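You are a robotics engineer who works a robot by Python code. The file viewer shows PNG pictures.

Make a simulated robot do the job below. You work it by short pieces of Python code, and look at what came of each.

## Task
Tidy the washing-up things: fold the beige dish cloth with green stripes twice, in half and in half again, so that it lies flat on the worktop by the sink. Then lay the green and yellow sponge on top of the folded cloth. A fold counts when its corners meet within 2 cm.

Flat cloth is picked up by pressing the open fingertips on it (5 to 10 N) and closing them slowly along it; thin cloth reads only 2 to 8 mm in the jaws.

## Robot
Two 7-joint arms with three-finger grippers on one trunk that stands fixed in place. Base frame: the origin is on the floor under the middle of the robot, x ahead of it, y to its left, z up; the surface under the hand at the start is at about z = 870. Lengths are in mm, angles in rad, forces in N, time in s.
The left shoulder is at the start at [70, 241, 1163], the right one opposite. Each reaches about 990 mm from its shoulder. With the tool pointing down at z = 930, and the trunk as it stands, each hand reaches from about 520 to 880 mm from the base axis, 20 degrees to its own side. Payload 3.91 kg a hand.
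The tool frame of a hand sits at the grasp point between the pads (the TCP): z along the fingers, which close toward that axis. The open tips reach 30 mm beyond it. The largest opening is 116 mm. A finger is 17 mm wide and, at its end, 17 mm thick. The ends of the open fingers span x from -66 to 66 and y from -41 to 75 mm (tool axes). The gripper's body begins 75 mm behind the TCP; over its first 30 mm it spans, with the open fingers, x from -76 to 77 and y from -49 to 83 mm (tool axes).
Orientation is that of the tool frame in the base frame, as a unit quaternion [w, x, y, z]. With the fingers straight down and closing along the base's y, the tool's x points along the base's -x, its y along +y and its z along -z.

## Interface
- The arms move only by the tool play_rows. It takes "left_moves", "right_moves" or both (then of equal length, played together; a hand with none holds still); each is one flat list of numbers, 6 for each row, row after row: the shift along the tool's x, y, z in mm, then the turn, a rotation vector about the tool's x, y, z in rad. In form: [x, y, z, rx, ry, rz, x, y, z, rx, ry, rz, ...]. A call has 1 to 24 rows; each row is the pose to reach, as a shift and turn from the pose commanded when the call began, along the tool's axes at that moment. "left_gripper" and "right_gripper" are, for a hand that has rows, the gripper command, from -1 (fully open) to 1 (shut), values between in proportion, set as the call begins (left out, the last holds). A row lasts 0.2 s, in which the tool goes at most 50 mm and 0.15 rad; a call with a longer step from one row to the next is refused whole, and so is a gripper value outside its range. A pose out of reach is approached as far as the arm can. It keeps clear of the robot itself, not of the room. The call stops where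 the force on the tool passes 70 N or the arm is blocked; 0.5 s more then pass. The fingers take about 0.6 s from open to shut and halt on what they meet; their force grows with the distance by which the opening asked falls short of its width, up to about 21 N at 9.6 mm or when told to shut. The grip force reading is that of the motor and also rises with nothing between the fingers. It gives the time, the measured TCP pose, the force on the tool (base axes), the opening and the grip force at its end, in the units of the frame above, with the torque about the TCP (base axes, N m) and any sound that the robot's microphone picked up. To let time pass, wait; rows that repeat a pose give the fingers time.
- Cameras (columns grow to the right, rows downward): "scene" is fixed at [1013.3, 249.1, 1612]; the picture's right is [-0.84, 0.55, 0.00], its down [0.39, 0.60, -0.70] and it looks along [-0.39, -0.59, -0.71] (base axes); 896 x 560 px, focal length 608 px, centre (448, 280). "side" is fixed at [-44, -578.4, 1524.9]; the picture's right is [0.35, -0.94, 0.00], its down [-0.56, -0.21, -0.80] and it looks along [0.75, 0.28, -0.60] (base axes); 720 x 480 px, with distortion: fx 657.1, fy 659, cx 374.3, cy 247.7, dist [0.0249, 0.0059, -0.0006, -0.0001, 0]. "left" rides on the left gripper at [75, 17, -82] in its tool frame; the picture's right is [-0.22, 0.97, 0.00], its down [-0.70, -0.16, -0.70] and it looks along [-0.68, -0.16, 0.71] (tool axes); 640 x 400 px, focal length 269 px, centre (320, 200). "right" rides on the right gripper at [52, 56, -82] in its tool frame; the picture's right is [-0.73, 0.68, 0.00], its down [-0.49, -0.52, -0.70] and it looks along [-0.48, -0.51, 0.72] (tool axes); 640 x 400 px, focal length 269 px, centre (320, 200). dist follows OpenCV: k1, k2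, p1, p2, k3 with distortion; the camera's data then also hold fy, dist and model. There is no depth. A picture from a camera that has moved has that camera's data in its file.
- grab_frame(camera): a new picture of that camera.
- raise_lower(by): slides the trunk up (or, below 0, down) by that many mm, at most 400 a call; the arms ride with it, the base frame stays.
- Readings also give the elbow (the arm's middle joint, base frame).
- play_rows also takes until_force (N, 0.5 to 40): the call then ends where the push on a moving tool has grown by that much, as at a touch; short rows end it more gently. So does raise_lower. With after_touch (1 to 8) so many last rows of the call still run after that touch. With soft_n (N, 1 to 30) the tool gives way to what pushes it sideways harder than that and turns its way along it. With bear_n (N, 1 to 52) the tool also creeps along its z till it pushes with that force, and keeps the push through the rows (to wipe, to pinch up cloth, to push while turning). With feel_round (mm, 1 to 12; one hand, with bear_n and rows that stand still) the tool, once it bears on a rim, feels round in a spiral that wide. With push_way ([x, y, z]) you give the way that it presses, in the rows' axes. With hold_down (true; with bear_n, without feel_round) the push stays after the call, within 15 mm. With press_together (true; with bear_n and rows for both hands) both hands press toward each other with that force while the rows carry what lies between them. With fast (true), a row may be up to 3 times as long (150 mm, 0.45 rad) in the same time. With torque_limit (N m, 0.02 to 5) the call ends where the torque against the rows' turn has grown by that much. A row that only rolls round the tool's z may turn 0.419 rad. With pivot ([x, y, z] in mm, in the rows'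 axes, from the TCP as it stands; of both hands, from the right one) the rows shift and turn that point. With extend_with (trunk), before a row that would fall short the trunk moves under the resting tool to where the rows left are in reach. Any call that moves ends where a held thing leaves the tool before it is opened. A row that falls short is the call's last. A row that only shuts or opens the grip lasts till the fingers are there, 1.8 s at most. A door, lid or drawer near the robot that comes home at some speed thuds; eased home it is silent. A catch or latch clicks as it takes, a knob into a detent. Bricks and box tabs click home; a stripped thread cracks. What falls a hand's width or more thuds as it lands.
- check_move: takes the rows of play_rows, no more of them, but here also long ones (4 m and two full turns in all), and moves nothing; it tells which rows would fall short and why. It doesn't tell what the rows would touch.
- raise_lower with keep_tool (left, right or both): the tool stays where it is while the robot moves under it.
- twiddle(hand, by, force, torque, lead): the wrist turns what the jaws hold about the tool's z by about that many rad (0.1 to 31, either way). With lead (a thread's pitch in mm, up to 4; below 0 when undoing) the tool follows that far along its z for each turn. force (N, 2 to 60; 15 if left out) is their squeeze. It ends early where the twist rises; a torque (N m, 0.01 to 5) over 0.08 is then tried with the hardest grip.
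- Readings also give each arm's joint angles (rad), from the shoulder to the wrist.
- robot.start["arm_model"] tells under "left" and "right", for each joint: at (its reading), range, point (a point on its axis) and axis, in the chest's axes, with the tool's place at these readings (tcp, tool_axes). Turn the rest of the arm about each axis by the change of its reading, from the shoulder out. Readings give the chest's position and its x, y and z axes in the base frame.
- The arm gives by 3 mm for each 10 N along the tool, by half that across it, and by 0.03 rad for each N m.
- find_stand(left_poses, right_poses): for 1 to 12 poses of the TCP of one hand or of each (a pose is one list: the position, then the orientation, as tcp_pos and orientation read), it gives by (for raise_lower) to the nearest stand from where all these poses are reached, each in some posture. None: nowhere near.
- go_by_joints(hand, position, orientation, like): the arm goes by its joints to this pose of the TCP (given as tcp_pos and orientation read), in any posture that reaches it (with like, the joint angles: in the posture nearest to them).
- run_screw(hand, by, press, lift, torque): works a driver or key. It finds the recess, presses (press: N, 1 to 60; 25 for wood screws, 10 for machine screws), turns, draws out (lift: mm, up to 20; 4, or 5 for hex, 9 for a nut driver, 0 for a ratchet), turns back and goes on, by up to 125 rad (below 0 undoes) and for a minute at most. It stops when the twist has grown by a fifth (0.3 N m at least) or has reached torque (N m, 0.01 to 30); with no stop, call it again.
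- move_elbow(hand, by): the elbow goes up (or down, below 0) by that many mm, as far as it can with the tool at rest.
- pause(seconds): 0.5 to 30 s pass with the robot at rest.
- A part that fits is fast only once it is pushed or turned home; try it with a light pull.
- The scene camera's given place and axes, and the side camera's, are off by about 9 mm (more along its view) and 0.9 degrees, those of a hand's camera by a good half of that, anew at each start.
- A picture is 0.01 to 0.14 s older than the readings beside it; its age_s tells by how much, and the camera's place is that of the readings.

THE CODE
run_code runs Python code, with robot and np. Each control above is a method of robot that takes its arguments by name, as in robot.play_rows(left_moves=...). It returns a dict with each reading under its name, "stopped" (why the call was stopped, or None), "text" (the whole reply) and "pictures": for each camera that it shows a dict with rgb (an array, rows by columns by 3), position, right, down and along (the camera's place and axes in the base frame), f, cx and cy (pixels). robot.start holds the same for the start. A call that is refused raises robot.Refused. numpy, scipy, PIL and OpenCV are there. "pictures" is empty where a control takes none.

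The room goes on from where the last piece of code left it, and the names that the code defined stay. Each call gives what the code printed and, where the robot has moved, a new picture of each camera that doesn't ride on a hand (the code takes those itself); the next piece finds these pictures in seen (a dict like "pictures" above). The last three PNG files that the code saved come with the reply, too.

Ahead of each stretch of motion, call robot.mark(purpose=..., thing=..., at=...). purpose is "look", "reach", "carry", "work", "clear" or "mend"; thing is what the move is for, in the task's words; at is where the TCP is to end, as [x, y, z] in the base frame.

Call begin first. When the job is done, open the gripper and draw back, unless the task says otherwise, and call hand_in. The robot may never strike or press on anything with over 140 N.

Request:
begin()

```text
The code runs in /workdir/runs/start0.
time_s: 0.0
left_tcp_pos: [505.6, -95.4, 1125.0]
left_orientation: [-0.001, 0.001, 1.0, 0.0]
left_ft_force: [0.5, -0.3, -0.8]
left_torque: [-0.04, 0.0, 0.03]
left_opening: 116.1
left_finger_force: 0.1
left_joint angles: [2.724, -0.147, 0.723, 1.595, 0.194, -1.347, 1.176]
left_elbow: [242.2, 165.6, 1486.8]
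right_tcp_pos: [392.4, -527.5, 1152.1]
right_orientation: [0.0, 0.001, 1.0, -0.001]
right_ft_force: [1.3, 0.3, -0.1]
right_torque: [-0.03, 0.03, 0.01]
right_opening: 116.0
right_finger_force: 0.1
right_joint angles: [2.967, -0.049, -0.822, 1.953, 0.548, -1.306, -0.527]
right_elbow: [156.3, -244.1, 1524.8]
trunk travel left (down, up): [-700.0, 140.0]
chest position: [4.1, -2.6, 1162.0]
chest axes: [[1.0, 0.0002, -0.003], [-0.0002, 1.0, 0.0016], [0.003, -0.0016, 1.0]]
at 0 s; pictures: scene, side
```

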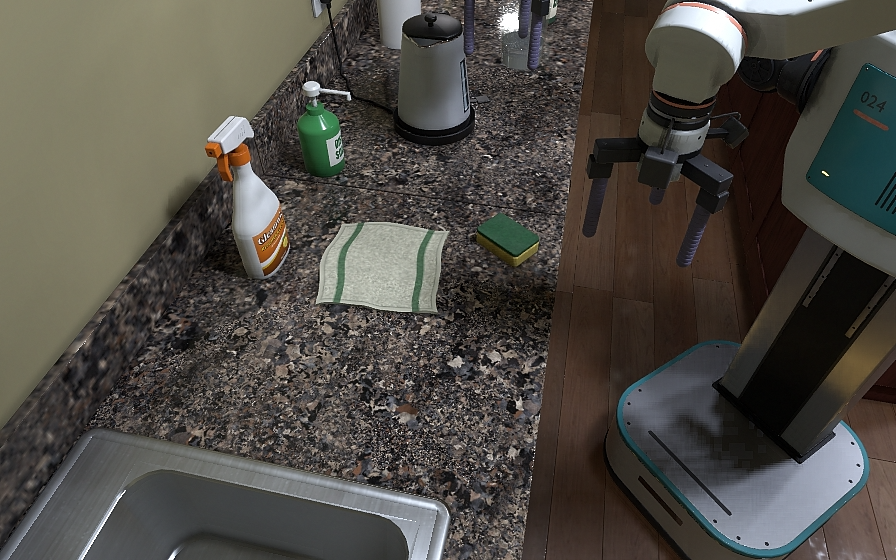

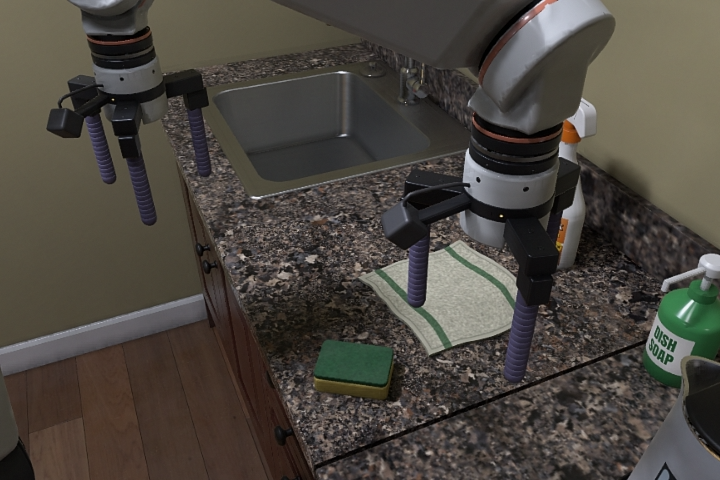

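```python
import numpy as np, cv2
from PIL import Image
st=robot.start
print(st.keys())
for k,v in st['pictures'].items():
    print(k,{a:(b if a!='rgb' else b.shape) for a,b in v.items()})
print(st['arm_model'])
for c in ['left','right']:
    r=robot.grab_frame(camera=c)
    print(r.keys()); 
    p=r['pictures'][c]
    print({a:(b if a!='rgb' else b.shape) for a,b in p.items()})
    Image.fromarray(p['rgb']).save(f'{c}0.png')
sc=st['pictures']['scene']['rgb']
Image.fromarray(sc[180:340,290:570]).resize((1400,800),Image.BICUBIC).save('sc_zoom.png')
```

```text
dict_keys(['stopped', 'text', 'time_s', 'left_tcp_pos', 'left_orientation', 'left_ft_force', 'left_torque', 'left_opening', 'left_finger_force', 'left_joint angles', 'left_elbow', 'right_tcp_pos', 'right_orientation', 'right_ft_force', 'right_torque', 'right_opening', 'right_finger_force', 'right_joint angles', 'right_elbow', 'trunk travel left (down, up)', 'chest position', 'chest axes', 'pictures', 'arm_model'])
scene {'position': array([1013.3,  249.1, 1612. ]), 'right': array([-0.8361,  0.5486,  0.    ]), 'down': array([ 0.3905,  0.5952, -0.7023]), 'along': array([-0.3852, -0.5872, -0.7119]), 'f': 607.5, 'cx': 448.0, 'cy': 280.0, 'age_s': 0.046, 'rgb': (560, 896, 3)}
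right {'position': array([ 343. , -472.3, 1235.3]), 'right': array([0.7308, 0.6826, 0.001 ]), 'down': array([ 0.4876, -0.5232,  0.6989]), 'along': array([ 0.4776, -0.5103, -0.7152]), 'f': 269.2, 'cx': 320.0, 'cy': 200.0, 'age_s': 0.029, 'rgb': (400, 640, 3)}
left {'position': array([ 429.5,  -78.2, 1207.5]), 'right': array([ 2.235e-01,  9.747e-01, -3.000e-04]), 'down': array([ 0.6981, -0.1598,  0.6979]), 'along': array([ 0.6801, -0.1562, -0.7163]), 'f': 269.2, 'cx': 320.0, 'cy': 200.0, 'age_s': 0.037, 'rgb': (400, 640, 3)}
side {'position': array([ -44. , -578.4, 1524.9]), 'right': array([ 0.351 , -0.9364,  0.    ]), 'down': array([-0.562 , -0.2106, -0.7998]), 'along': array([ 0.749 ,  0.2807, -0.6002]), 'f': 657.1, 'cx': 374.3, 'cy': 247.7, 'fy': 659.0, 'dist': array([ 0.0249,  0.0059, -0.0006, -0.0001,  0.    ]), 'model': 'radial', 'age_s': 0.024, 'rgb': (480, 720, 3)}
{'left': {'at': [2.72376, -0.14678, 0.72204, 1.59471, 0.19321, -1.34792, 1.17653], 'range': [[-1.15192, 2.96706], [-0.40143, 2.56563], [-2.56563, 2.56563], [0.03491, 2.51327], [-2.86234, 2.86234], [-2.86234, 2.86234], [-3.00197, 3.00197]], 'point': [[66.5, 166.9, 0.3], [66.5, 242.9, 0.2], [110.8, 226.8, 100.7], [235.2, 168.0, 322.7], [328.2, 81.6, 300.5], [497.4, -91.0, 191.4], [497.7, -91.1, 136.4]], 'axis': [[0.0, -1.0, 0.0016], [-0.9152, 0.0006, 0.403], [-0.3987, 0.1448, -0.9056], [0.6491, 0.7421, -0.1672], [-0.6381, 0.6508, 0.4114], [-0.8019, -0.3318, 0.4968], [-0.005, 0.0021, 1.0]], 'slides': [False, False, False, False, False, False, False], 'tcp': [498.6, -91.5, -33.6], 'tool_axes': [[-1.0, -0.0002, -0.005], [-0.0001, 1.0, -0.0021], [0.005, -0.0021, -1.0]]}, 'right': {'at': [2.96636, -0.04974, -0.82153, 1.95372, 0.54768, -1.30638, -0.52674], 'range': [[-1.15192, 2.96706], [-0.40143, 2.56563], [-2.56563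, 2.56563], [0.03491, 2.51327], [-2.86234, 2.86234], [-2.86234, 2.86234], [-3.00197, 3.00197]], 'point': [[66.5, -163.2, 0.8], [66.5, -239.1, 1.0], [85.5, -233.4, 110.2], [151.9, -244.0, 362.5], [235.7, -338.3, 336.2], [385.3, -523.3, 219.1], [385.6, -523.4, 164.1]], 'axis': [[0.0, -1.0, 0.0016], [0.9852, -0.0003, -0.1714], [0.1712, 0.0512, 0.9839], [0.7156, 0.68, -0.1599], [0.5643, -0.6976, -0.4415], [-0.4325, -0.7499, -0.5007], [0.0053, -0.0024, -1.0]], 'slides': [False, False, False, False, False, False, False], 'tcp': [386.5, -523.8, -5.9], 'tool_axes': [[-1.0, -0.0003, -0.0053], [-0.0003, 1.0, -0.0024], [0.0053, -0.0024, -1.0]]}}
dict_keys(['stopped', 'text', 'taken', 'pictures'])
{'position': array([ 429.5,  -78.2, 1207.5]), 'right': array([ 2.235e-01,  9.747e-01, -3.000e-04]), 'down': array([ 0.6981, -0.1598,  0.6979]), 'along': array([ 0.6801, -0.1562, -0.7163]), 'f': 269.2, 'cx': 320.0, 'cy': 200.0, 'age_s': 0.037, 'rgb': (400, 640, 3)}
dict_keys(['stopped', 'text', 'taken', 'pictures'])
{'position': array([ 343. , -472.3, 1235.3]), 'right': array([0.7308, 0.6826, 0.001 ]), 'down': array([ 0.4876, -0.5232,  0.6989]), 'along': array([ 0.4776, -0.5103, -0.7152]), 'f': 269.2, 'cx': 320.0, 'cy': 200.0, 'age_s': 0.029, 'rgb': (400, 640, 3)}
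at 0 s; pictures: left0.png, right0.png, sc_zoom.png
```

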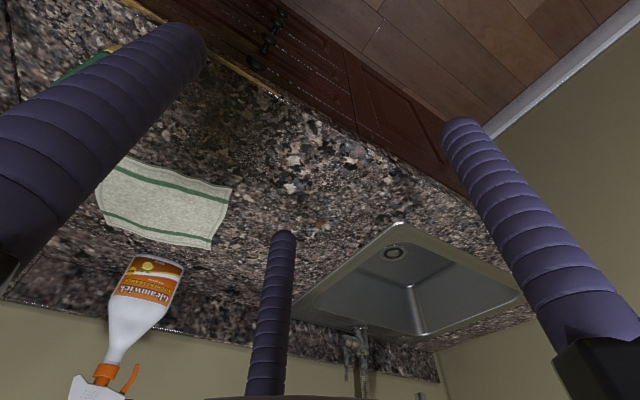

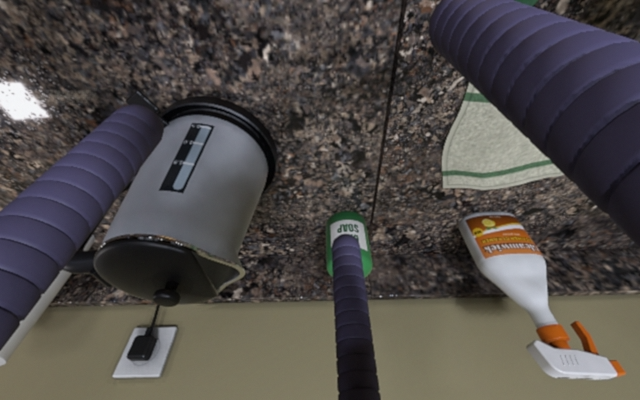

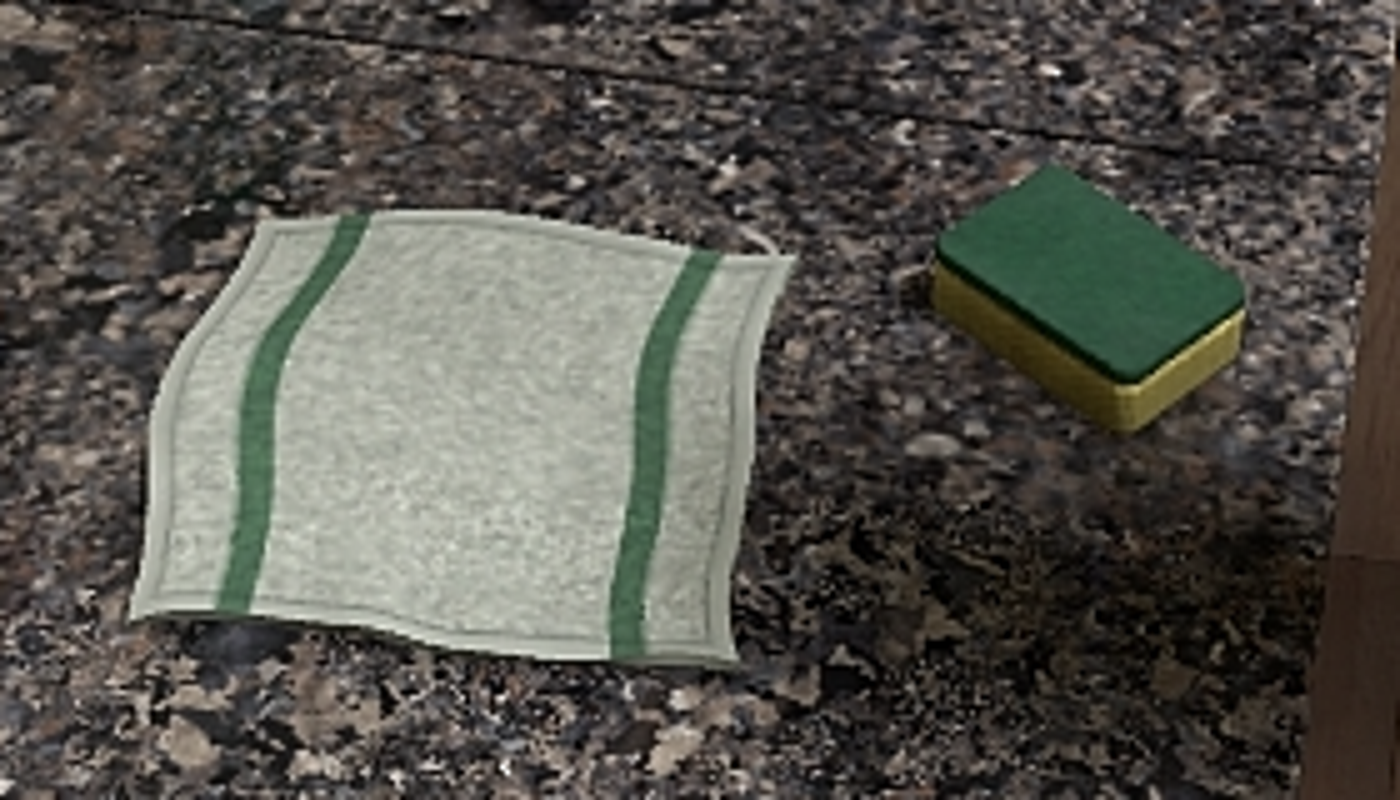

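```python
from scipy.spatial.transform import Rotation as Rot
def ray(p,u,v):
    if 'dist' in p:
        K=np.array([[p['f'],0,p['cx']],[0,p.get('fy',p['f']),p['cy']],[0,0,1]])
        x,y=cv2.undistortPoints(np.array([[[u,v]]],float),K,np.array(p['dist'],float))[0,0]
    else:
        x=(u-p['cx'])/p['f'];y=(v-p['cy'])/p['f']
    d=np.array(p['along'])+x*np.array(p['right'])+y*np.array(p['down'])
    return np.array(p['position'],float),d/np.linalg.norm(d)
def onz(p,u,v,z=872):
    o,d=ray(p,u,v);return o+d*(z-o[2])/d[2]
def proj(p,X):
    X=np.atleast_2d(np.array(X,float))-p['position']
    c=np.stack([X@p['right'],X@p['down'],X@p['along']],1)
    x=c[:,0]/c[:,2];y=c[:,1]/c[:,2]
    if 'dist' in p:
        k1,k2,p1,p2,k3=p['dist'];r2=x*x+y*y;q=1+k1*r2+k2*r2*r2+k3*r2**3
        x,y=x*q+2*p1*x*y+p2*(r2+2*x*x),y*q+p1*(r2+2*y*y)+2*p2*x*y
    return np.stack([p['cx']+p['f']*x,p['cy']+p.get('fy',p['f'])*y],1)
def tri(*obs):
    A=np.zeros((3,3));b=np.zeros(3);rs=[ray(*o) for o in obs]
    for o,d in rs:
        M=np.eye(3)-np.outer(d,d);A+=M;b+=M@o
    X=np.linalg.solve(A,b)
    return X,[np.linalg.norm(np.cross(X-o,d)) for o,d in rs]
def zoom(p,box,s,name):
    x0,y0,x1,y1=box
    im=Image.fromarray(p['rgb'][y0:y1,x0:x1]).resize(((x1-x0)*s,(y1-y0)*s),Image.BICUBIC);im.save(name)
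def topview(p,xr=(450,900),yr=(-500,0),z=872,s=2,grid=50):
    # image: up=+x, left=+y
    xs=np.arange(xr[1],xr[0],-1/s);ys=np.arange(yr[1],yr[0],-1/s)
    Y,X=np.meshgrid(ys,xs)
    uv=proj(p,np.stack([X.ravel(),Y.ravel(),np.full(X.size,z)],1)).reshape(*X.shape,2).astype(np.float32)
    im=cv2.remap(np.ascontiguousarray(p['rgb']),uv[...,0]-0.5,uv[...,1]-0.5,cv2.INTER_CUBIC)
    if grid:
        ov=im.copy()
        for x in range(int(np.ceil(xr[0]/grid)*grid),xr[1],grid):
            r=int((xr[1]-x)*s);cv2.line(ov,(0,r),(im.shape[1],r),(0,255,255),1)
        for y in range(int(np.ceil(yr[0]/grid)*grid),yr[1],grid):
            c=int((yr[1]-y)*s);cv2.line(ov,(c,0),(c,im.shape[0]),(0,255,255),1)
        im=cv2.addWeighted(im,0.7,ov,0.3,0)
        for x in range(int(np.ceil(xr[0]/grid)*grid),xr[1],grid):
            r=int((xr[1]-x)*s);cv2.putText(im,str(x),(2,r-2),0,0.45,(255,255,0),1)
        for y in range(int(np.ceil(yr[0]/grid)*grid),yr[1],grid):
            c=int((yr[1]-y)*s);cv2.putText(im,str(y),(c+2,12),0,0.45,(255,255,0),1)
    return im
P0=st['pictures']
zoom(P0['side'],(300,220,560,410),5,'side_zoom.png')
ims=[topview(P0[c],xr=(420,900),yr=(-500,-50),s=1.6) for c in ['scene','side']]
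Image.fromarray(np.hstack(ims)).save('top1.png')
ims=[topview(P0[c],xr=(420,900),yr=(-500,-50),s=1.6) for c in ['left','right']]
Image.fromarray(np.hstack(ims)).save('top2.png')
```

```text
at 0 s; pictures: side_zoom.png, top1.png, top2.png
```

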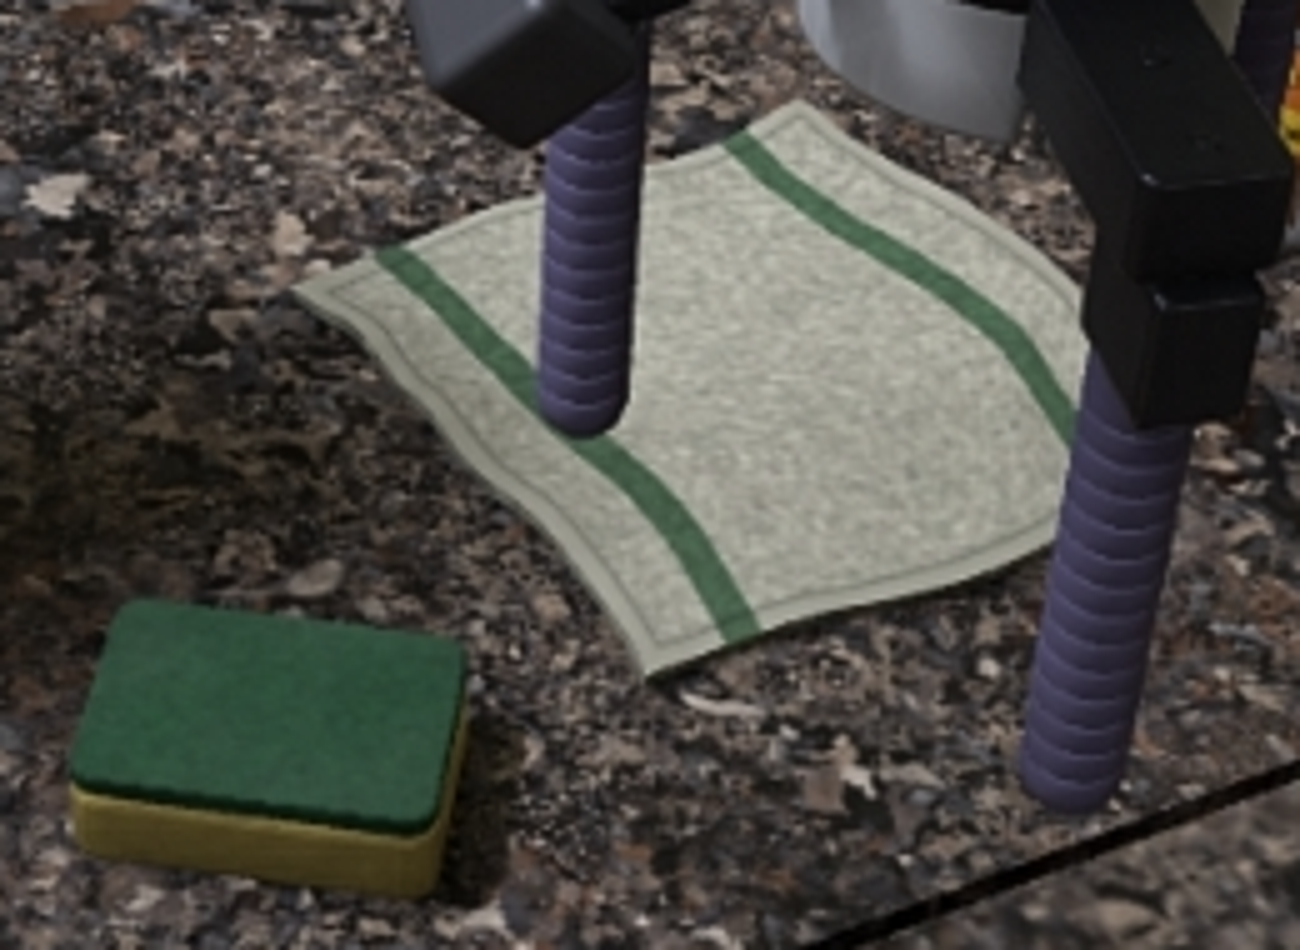

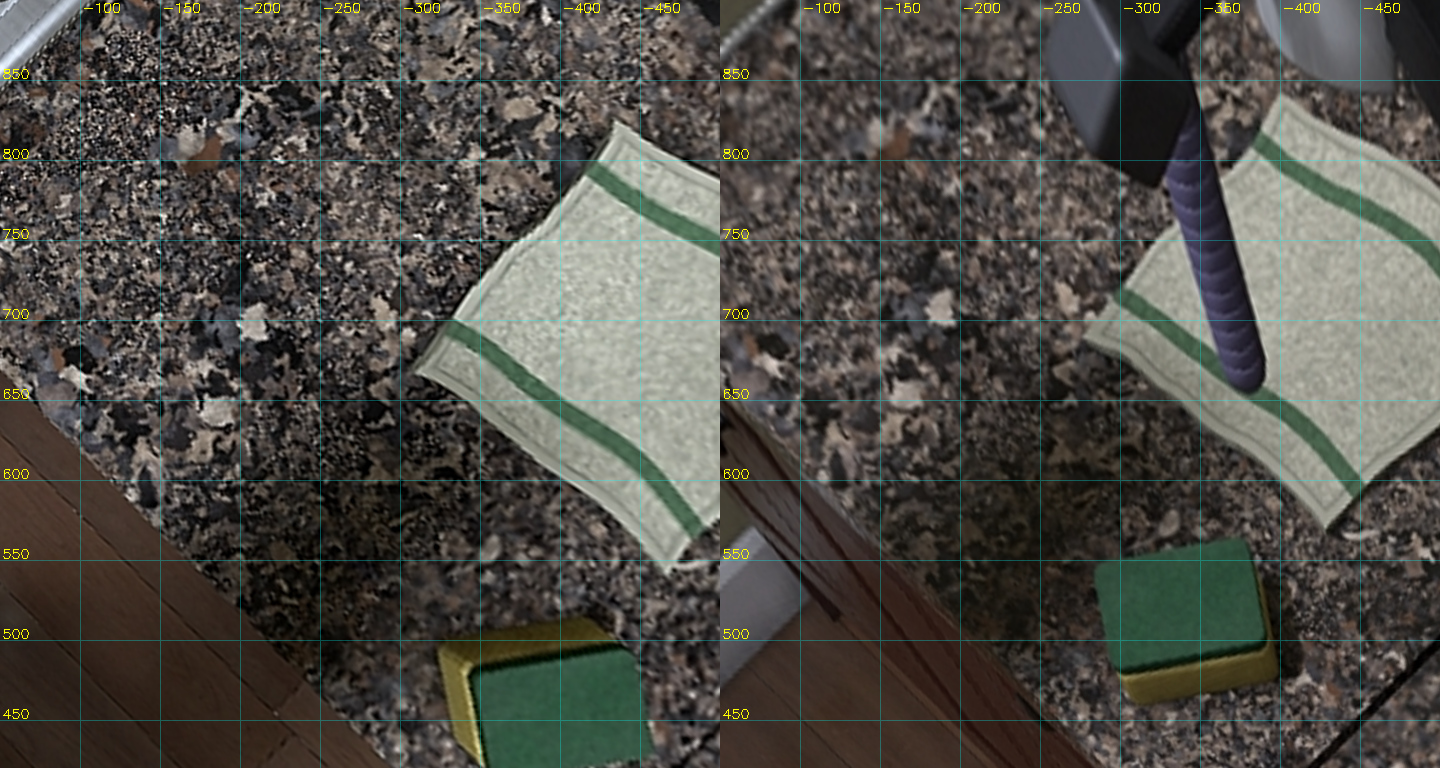

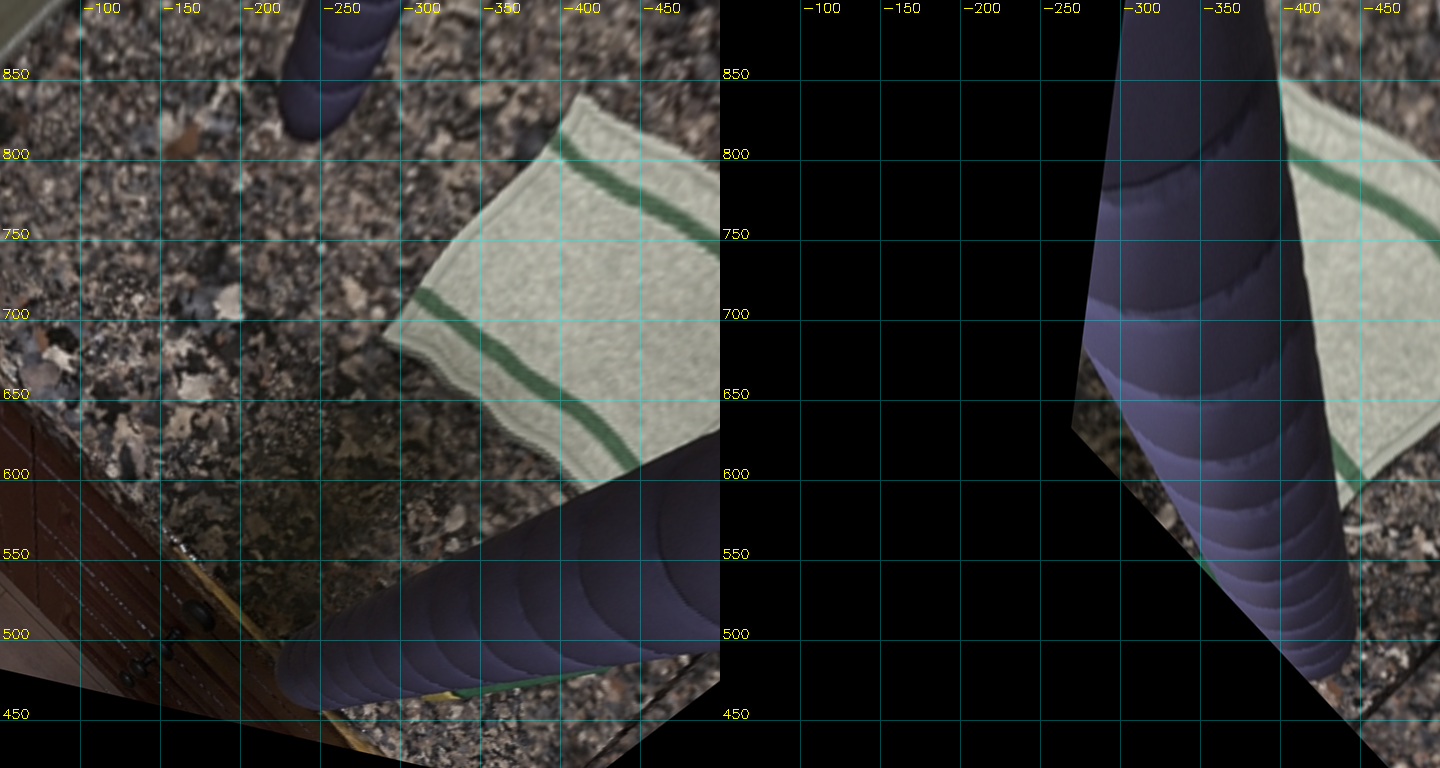

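```python
from scipy.optimize import least_squares
def gray_top(p,xr,yr,z,s=1.0):
    xs=np.arange(xr[1],xr[0],-1/s);ys=np.arange(yr[1],yr[0],-1/s)
    Y,X=np.meshgrid(ys,xs)
    Pw=np.stack([X.ravel(),Y.ravel(),np.full(X.size,z)],1)
    uv=proj(p,Pw).reshape(*X.shape,2).astype(np.float32)
    dep=((Pw-p['position'])@p['along']).reshape(X.shape)
    g=cv2.cvtColor(np.ascontiguousarray(p['rgb']),cv2.COLOR_RGB2GRAY).astype(np.float32)
    im=cv2.remap(g,uv[...,0]-0.5,uv[...,1]-0.5,cv2.INTER_CUBIC)
    h,w=g.shape
    ok=(uv[...,0]>1)&(uv[...,0]<w-1)&(uv[...,1]>1)&(uv[...,1]<h-1)&(dep>0)
    im=cv2.GaussianBlur(im,(0,0),1.3*s)-cv2.GaussianBlur(im,(0,0),8*s)
    return im*ok,ok
def match(pa,pb,xr=(150,1200),yr=(-950,150),z=870,half=24,srch=45,step=30,thr=0.62):
    A,oa=gray_top(pa,xr,yr,z);B,ob=gray_top(pb,xr,yr,z);out=[]
    H,W=A.shape
    for r in range(half+srch,H-half-srch,step):
        for c in range(half+srch,W-half-srch,step):
            if not oa[r-half:r+half+1,c-half:c+half+1].all() or not ob[r,c]: continue
            T=A[r-half:r+half+1,c-half:c+half+1]
            if T.std()<3: continue
            gx=cv2.Sobel(T,cv2.CV_32F,1,0);gy=cv2.Sobel(T,cv2.CV_32F,0,1)
            ev=np.linalg.eigvalsh([[np.sum(gx*gx),np.sum(gx*gy)],[np.sum(gx*gy),np.sum(gy*gy)]])
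            if ev[0]<0.35*ev[1]: continue
            S=B[r-half-srch:r+half+srch+1,c-half-srch:c+half+srch+1]
            M=cv2.matchTemplate(S,T,cv2.TM_CCOEFF_NORMED)
            i,j=np.unravel_index(M.argmax(),M.shape)
            if M[i,j]<thr or i in(0,M.shape[0]-1) or j in(0,M.shape[1]-1): continue
            di=0.5*(M[i-1,j]-M[i+1,j])/(M[i-1,j]-2*M[i,j]+M[i+1,j]);dj=0.5*(M[i,j-1]-M[i,j+1])/(M[i,j-1]-2*M[i,j]+M[i,j+1])
            Xa=[xr[1]-r,yr[1]-c,z];Xb=[xr[1]-(r+i+di-srch),yr[1]-(c+j+dj-srch),z]
            out.append((proj(pa,Xa)[0],proj(pb,Xb)[0],Xa,Xb,M[i,j]))
    return out
names=['scene','side','left','right'];MM={}
for i,a in enumerate(names):
    for b in names[i+1:]:
        MM[a,b]=match(P0[a],P0[b])
        m=MM[a,b]
        if m:
            d=np.array([np.array(x[3])-x[2] for x in m]);print(a,b,len(m),np.median(d,0),d.std(0))
        else: print(a,b,0)
zoom(P0['scene'],(570,120,750,290),6,'a.png')
zoom(P0['side'],(70,100,230,240),6,'b.png')
zoom(P0['scene'],(440,0,570,90),8,'c.png')
def fingertips(pos,q,op=116,z=30):
    R=Rot.from_quat([q[1],q[2],q[3],q[0]]).as_matrix();r=op/2+8.5
    return np.array([np.array(pos)+R@np.array([r*np.cos(a),r*np.sin(a),z]) for a in np.radians([90,210,330])])
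for h in ['left','right']:
    F=fingertips(st[h+'_tcp_pos'],st[h+'_orientation'],z=21.5)
    print(h,F.round(1),proj(P0['scene'],F).round(1),proj(P0['side'],F).round(1),sep='\n')
```

```text
scene side 252 [15.48356417 25.07027748  0.        ] [ 8.65181681 10.66168352  0.        ]
scene left 236 [12.31545688 18.02761207  0.        ] [10.4286512  10.67318145  0.        ]
scene right 173 [28.31737268 35.04378474  0.        ] [7.1692143  6.22310023 0.        ]
side left 198 [ 2.79578875 -7.47303219  0.        ] [7.02027545 7.20701569 0.        ]
side right 91 [ 4.85189921 -5.66357613  0.        ] [6.37242329 5.90117084 0.        ]
left right 69 [11.8722      4.47813159  0.        ] [6.06048016 7.05093076 0.        ]
left
[[ 505.7  -28.9 1103.5]
 [ 563.1 -128.8 1103.4]
 [ 447.9 -128.5 1103.6]]
[[677.2 274.5]
 [583.7 245.1]
 [649.3 212.9]]
[[115.1 176.8]
 [210.1 169.5]
 [155.1 217.4]]
right
[[ 392.5 -461.  1130.5]
 [ 449.9 -560.9 1130.7]
 [ 334.7 -560.7 1130.7]]
[[526.7  81.2]
 [463.6  66.4]
 [517.3  49.9]]
[[422.  297.9]
 [543.3 284.4]
 [520.1 371.8]]
at 0 s; pictures: a.png, b.png, c.png
```

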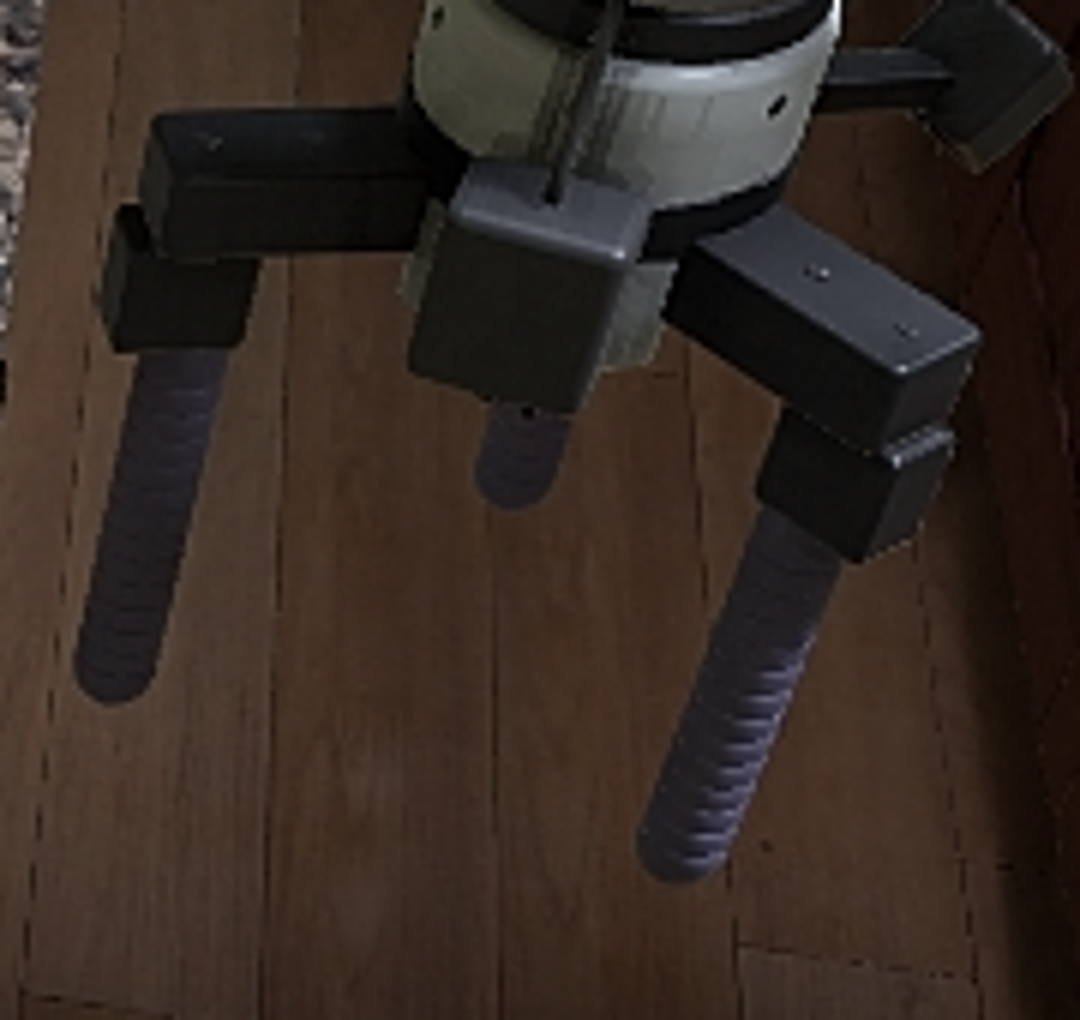

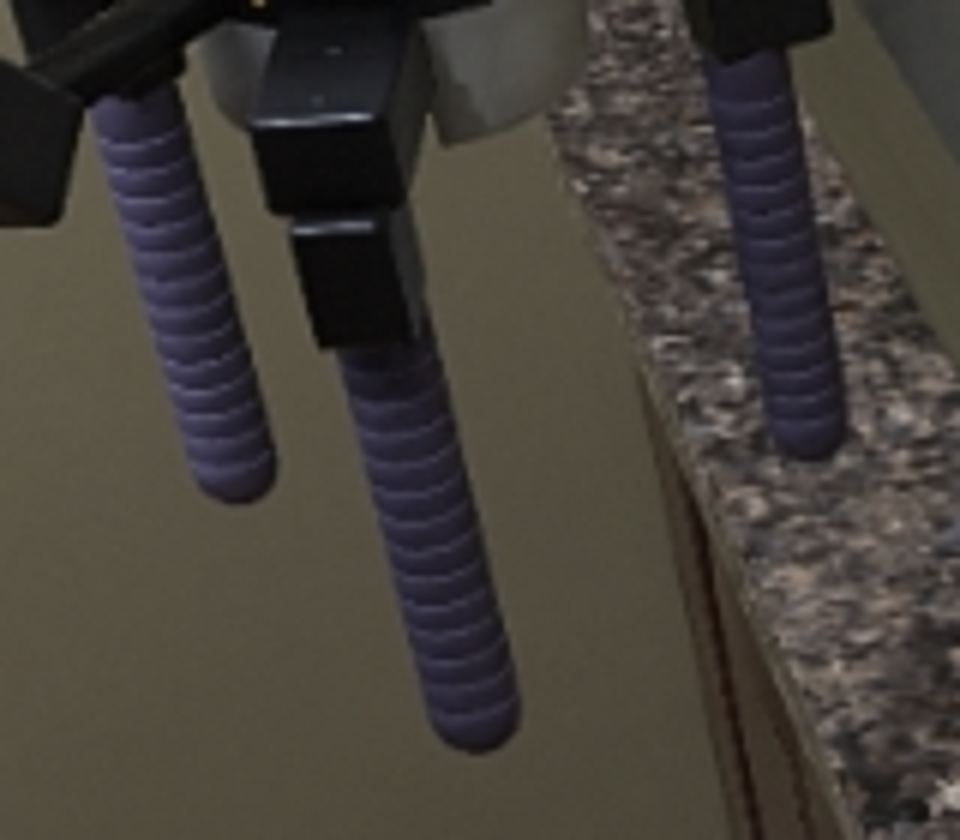

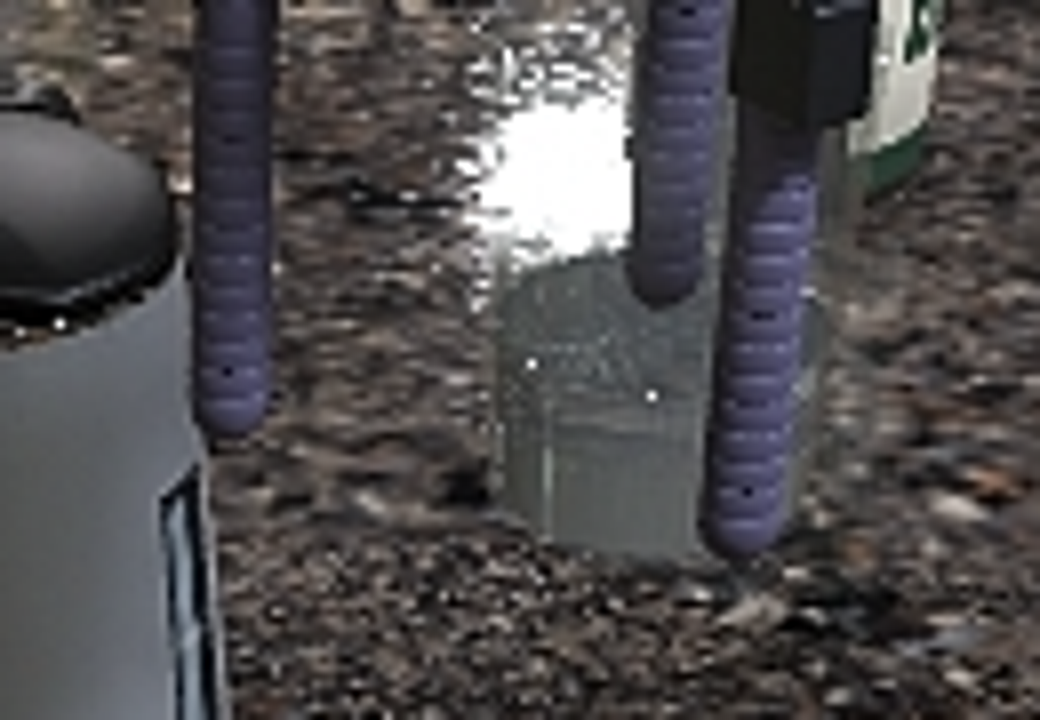

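```python
def corr(p,d):
    # d: 3 shift + 3 rotvec in camera axes
    Rc=np.stack([p['right'],p['down'],p['along']],1)
    U,_,Vt=np.linalg.svd(Rc);Rc=U@Vt
    R2=Rc@Rot.from_rotvec(d[3:]).as_matrix()
    q=dict(p);q['position']=np.array(p['position'])+Rc@d[:3];q['right'],q['down'],q['along']=R2.T
    return q
def onz_many(p,uv,z):
    uv=np.asarray(uv,float)
    if 'dist' in p:
        K=np.array([[p['f'],0,p['cx']],[0,p.get('fy',p['f']),p['cy']],[0,0,1]])
        xy=cv2.undistortPoints(uv[:,None,:].copy(),K,np.array(p['dist'],float))[:,0]
    else: xy=(uv-[p['cx'],p['cy']])/p['f']
    d=p['along']+xy[:,:1]*p['right']+xy[:,1:]*p['down']
    return p['position']+d*((z-p['position'][2])/d[:,2])[:,None]
FL=fingertips(st['left_tcp_pos'],st['left_orientation'],z=21.5);FR=fingertips(st['right_tcp_pos'],st['right_orientation'],z=21.5)
fobs=[('scene',FL[0],(683.7,260.5)),('scene',FL[1],(589,230.8)),('scene',FL[2],(655.5,198.8)),('scene',FR[0],(533.1,64.1)),('scene',FR[1],(468.8,50.3)),('scene',FR[2],(523,34)),
('side',FL[0],(109,177)),('side',FL[1],(204.7,170.8)),('side',FL[2],(149.2,218)),('side',FR[0],(416.8,298.6)),('side',FR[2],(513.6,373.4))]
def resid(x,parts=False):
    C={n:corr(P0[n],x[6*i:6*i+6]) for i,n in enumerate(names)};z=x[24];r=[];pp={}
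    for (a,b),m in MM.items():
        e=(onz_many(C[a],[k[0] for k in m],z)-onz_many(C[b],[k[1] for k in m],z))[:,:2];pp[a,b]=e
        n=np.linalg.norm(e,axis=1,keepdims=True)+1e-9
        r.append((e/n*np.sqrt(np.log1p((n/1.5)**2))).ravel()*0.7)
    fe=np.array([proj(C[c],X)[0]-uv for c,X,uv in fobs]);r.append(fe.ravel()/0.8)
    for i,n in enumerate(names):
        k=1 if i<2 else 0.55
        r.append(x[6*i:6*i+3]/(7*k));r.append(x[6*i+3:6*i+6]/(0.012*k))
    r.append([(z-870)/5])
    if parts: return pp,fe
    return np.concatenate(r)
x0=np.zeros(25);x0[24]=870
sol=least_squares(resid,x0,x_scale=np.array(([1]*3+[.001]*3)*4+[1]))
print(sol.x[:24].reshape(4,6).round(4),sol.x[24])
pp,fe=resid(sol.x,True);print(fe.round(1))
for k,e in pp.items(): print(k,np.median(np.linalg.norm(e,axis=1)))
CAL={n:sol.x[6*i:6*i+6] for i,n in enumerate(names)};ZT=sol.x[24]
C0={n:corr(P0[n],CAL[n]) for n in names}
ims=[topview(C0[c],xr=(400,950),yr=(-700,-220),z=ZT+2,s=1.5) for c in names]
Image.fromarray(np.hstack(ims[:2])).save('top1.png');Image.fromarray(np.hstack(ims[2:])).save('top2.png')
```

```text
[[-5.26000e-02  3.97360e+00  5.45420e+00 -1.86000e-02 -6.20000e-03
  -4.70000e-03]
 [ 3.82080e+00  1.45060e+00  2.17140e+00  3.60000e-03  2.70000e-03
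  -5.00000e-04]
 [ 4.14370e+00  1.10980e+00 -2.24300e-01 -1.40000e-03 -1.10000e-03
  -4.10000e-03]
 [ 2.78200e+00 -2.18340e+00  1.31394e+01  4.00000e-04  1.30000e-03
   5.00000e-03]] 869.8669722016169
[[-0.2  0.3]
 [ 0.1  0. ]
 [ 0.3 -0.1]
 [-0.5  1.1]
 [-0.  -0.2]
 [ 0.2 -0.5]
 [ 0.3  0.6]
 [ 0.1 -0.4]
 [-0.   0.2]
 [-0.6  0.3]
 [ 0.5 -0.5]]
('scene', 'side') 0.23512083664098476
('scene', 'left') 0.2547844188275302
('scene', 'right') 0.1853162799094432
('side', 'left') 0.18113918339007995
('side', 'right') 0.23390963856077537
('left', 'right') 0.4361669852730175
at 0 s; pictures: top1.png, top2.png
```

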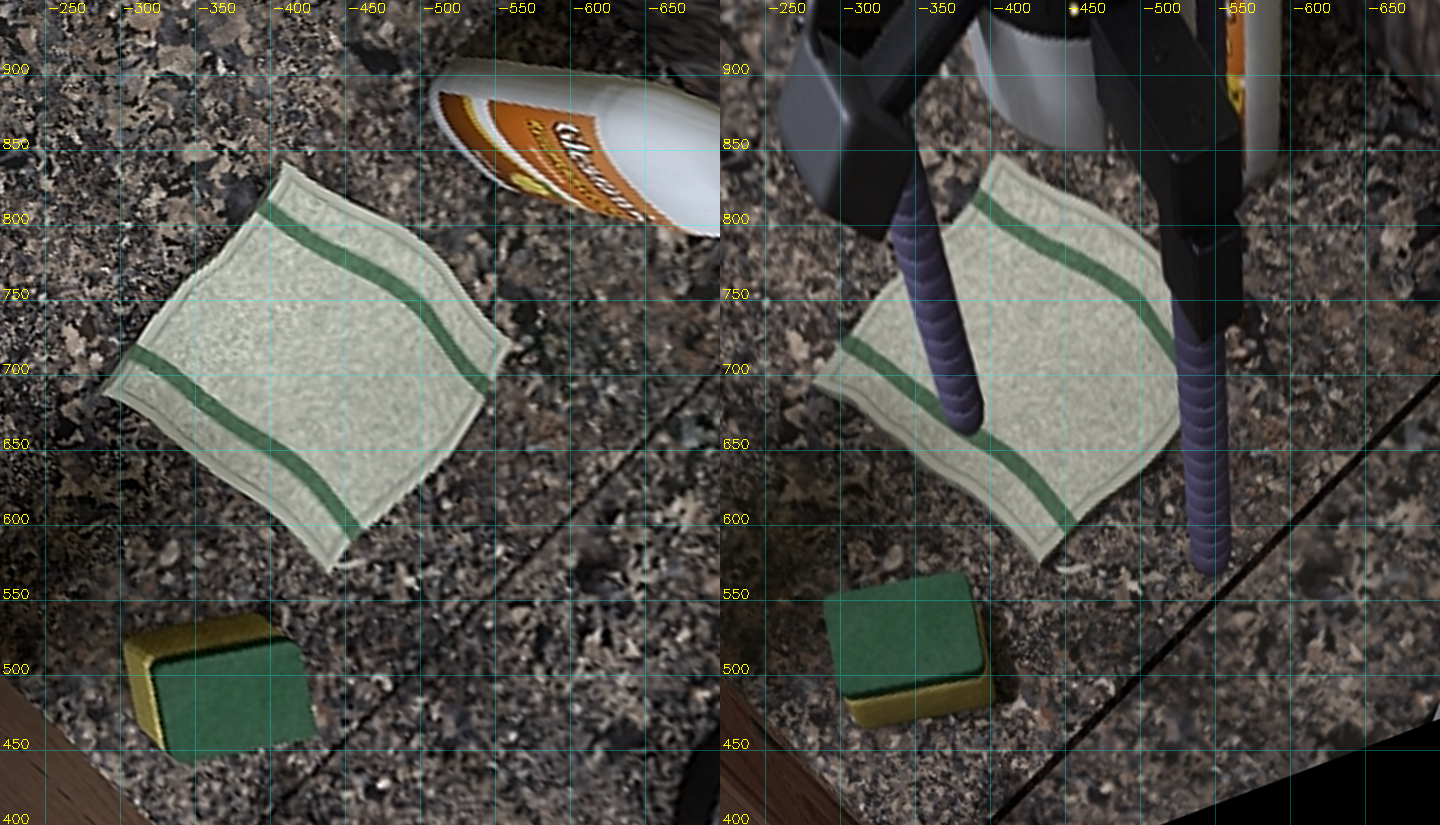

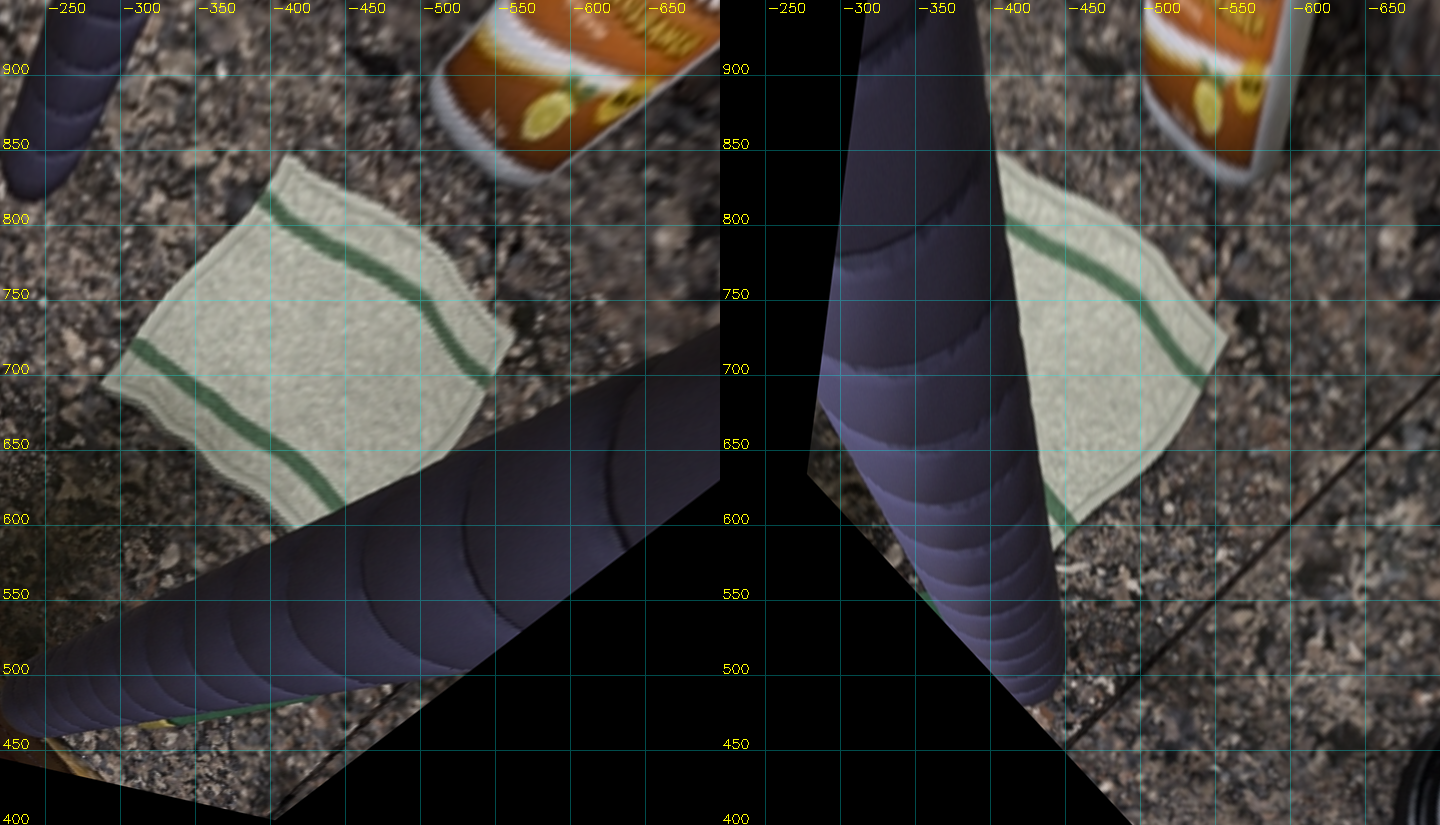

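```python
S,Sd,L,Rr=[C0[n] for n in names]
def sc(u,v): return (S,290+u/5,180+v/5)
def sd(u,v): return (Sd,300+u/5,220+v/5)
print('A',tri(sc(740,663),sd(290,290)))
print('B',tri(sc(130,619),sd(800,98)))
print('D',tri(sc(797,256),sd(648,678)))
print('C',tri(sc(260,222),(Rr,*proj(Rr,[725,-558,ZT+2])[0])))
print('stripe A',tri(sc(628,658),sd(388,250)))
print('stripe B',tri(sc(232,611),sd(735,139)))
print('stripe D',tri(sc(706,252),sd(742,636)))
print('sponge')
for a,b in [((1125,388),(128,597)),((932,250),(470,640)),((1052,162),(432,830)),((1250,297),(66,778))]:
    print(tri(sc(*a),sd(*b)))
zoom(S,(180,60,380,300),4,'a.png')
zoom(L,(40,230,220,400),5,'b.png')
zoom(Rr,(440,190,640,400),4,'c.png')
```

```text
A (array([ 689.46287717, -283.57098979,  876.11755871]), [np.float64(0.0712002317358562), np.float64(0.07120023173590083)])
B (array([ 843.39718131, -405.87499984,  875.7724807 ]), [np.float64(0.45027035885299227), np.float64(0.4502703588529516)])
D (array([ 570.29456481, -434.61214569,  876.12996273]), [np.float64(0.07338179459218079), np.float64(0.0733817945922739)])
C (array([ 723.03115353, -557.78546814,  874.07436951]), [np.float64(0.3613511001570922), np.float64(0.3613511001572236)])
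stripe A (array([ 718.25705983, -304.93172813,  876.16454634]), [np.float64(0.37606098705659136), np.float64(0.3760609870565595)])
stripe B (array([ 814.34935404, -391.52787111,  875.29648076]), [np.float64(0.3183887227052742), np.float64(0.31838872270540247)])
stripe D (array([ 595.86981485, -454.39744469,  875.231249  ]), [np.float64(0.6355963194807189), np.float64(0.6355963194805958)])
sponge
(array([ 528.18905101, -300.2203437 ,  898.37430302]), [np.float64(0.7512598386780567), np.float64(0.7512598386781765)])
(array([ 543.78889762, -391.23410567,  899.43211505]), [np.float64(1.2068758313334842), np.float64(1.206875831333594)])
(array([ 480.25629282, -404.86913538,  899.53790608]), [np.float64(0.4901083877850646), np.float64(0.49010838778523164)])
(array([ 464.71543002, -312.02277107,  898.2017607 ]), [np.float64(0.006400877631649364), np.float64(0.006400877631657557)])
at 0 s; pictures: a.png, b.png, c.png
```

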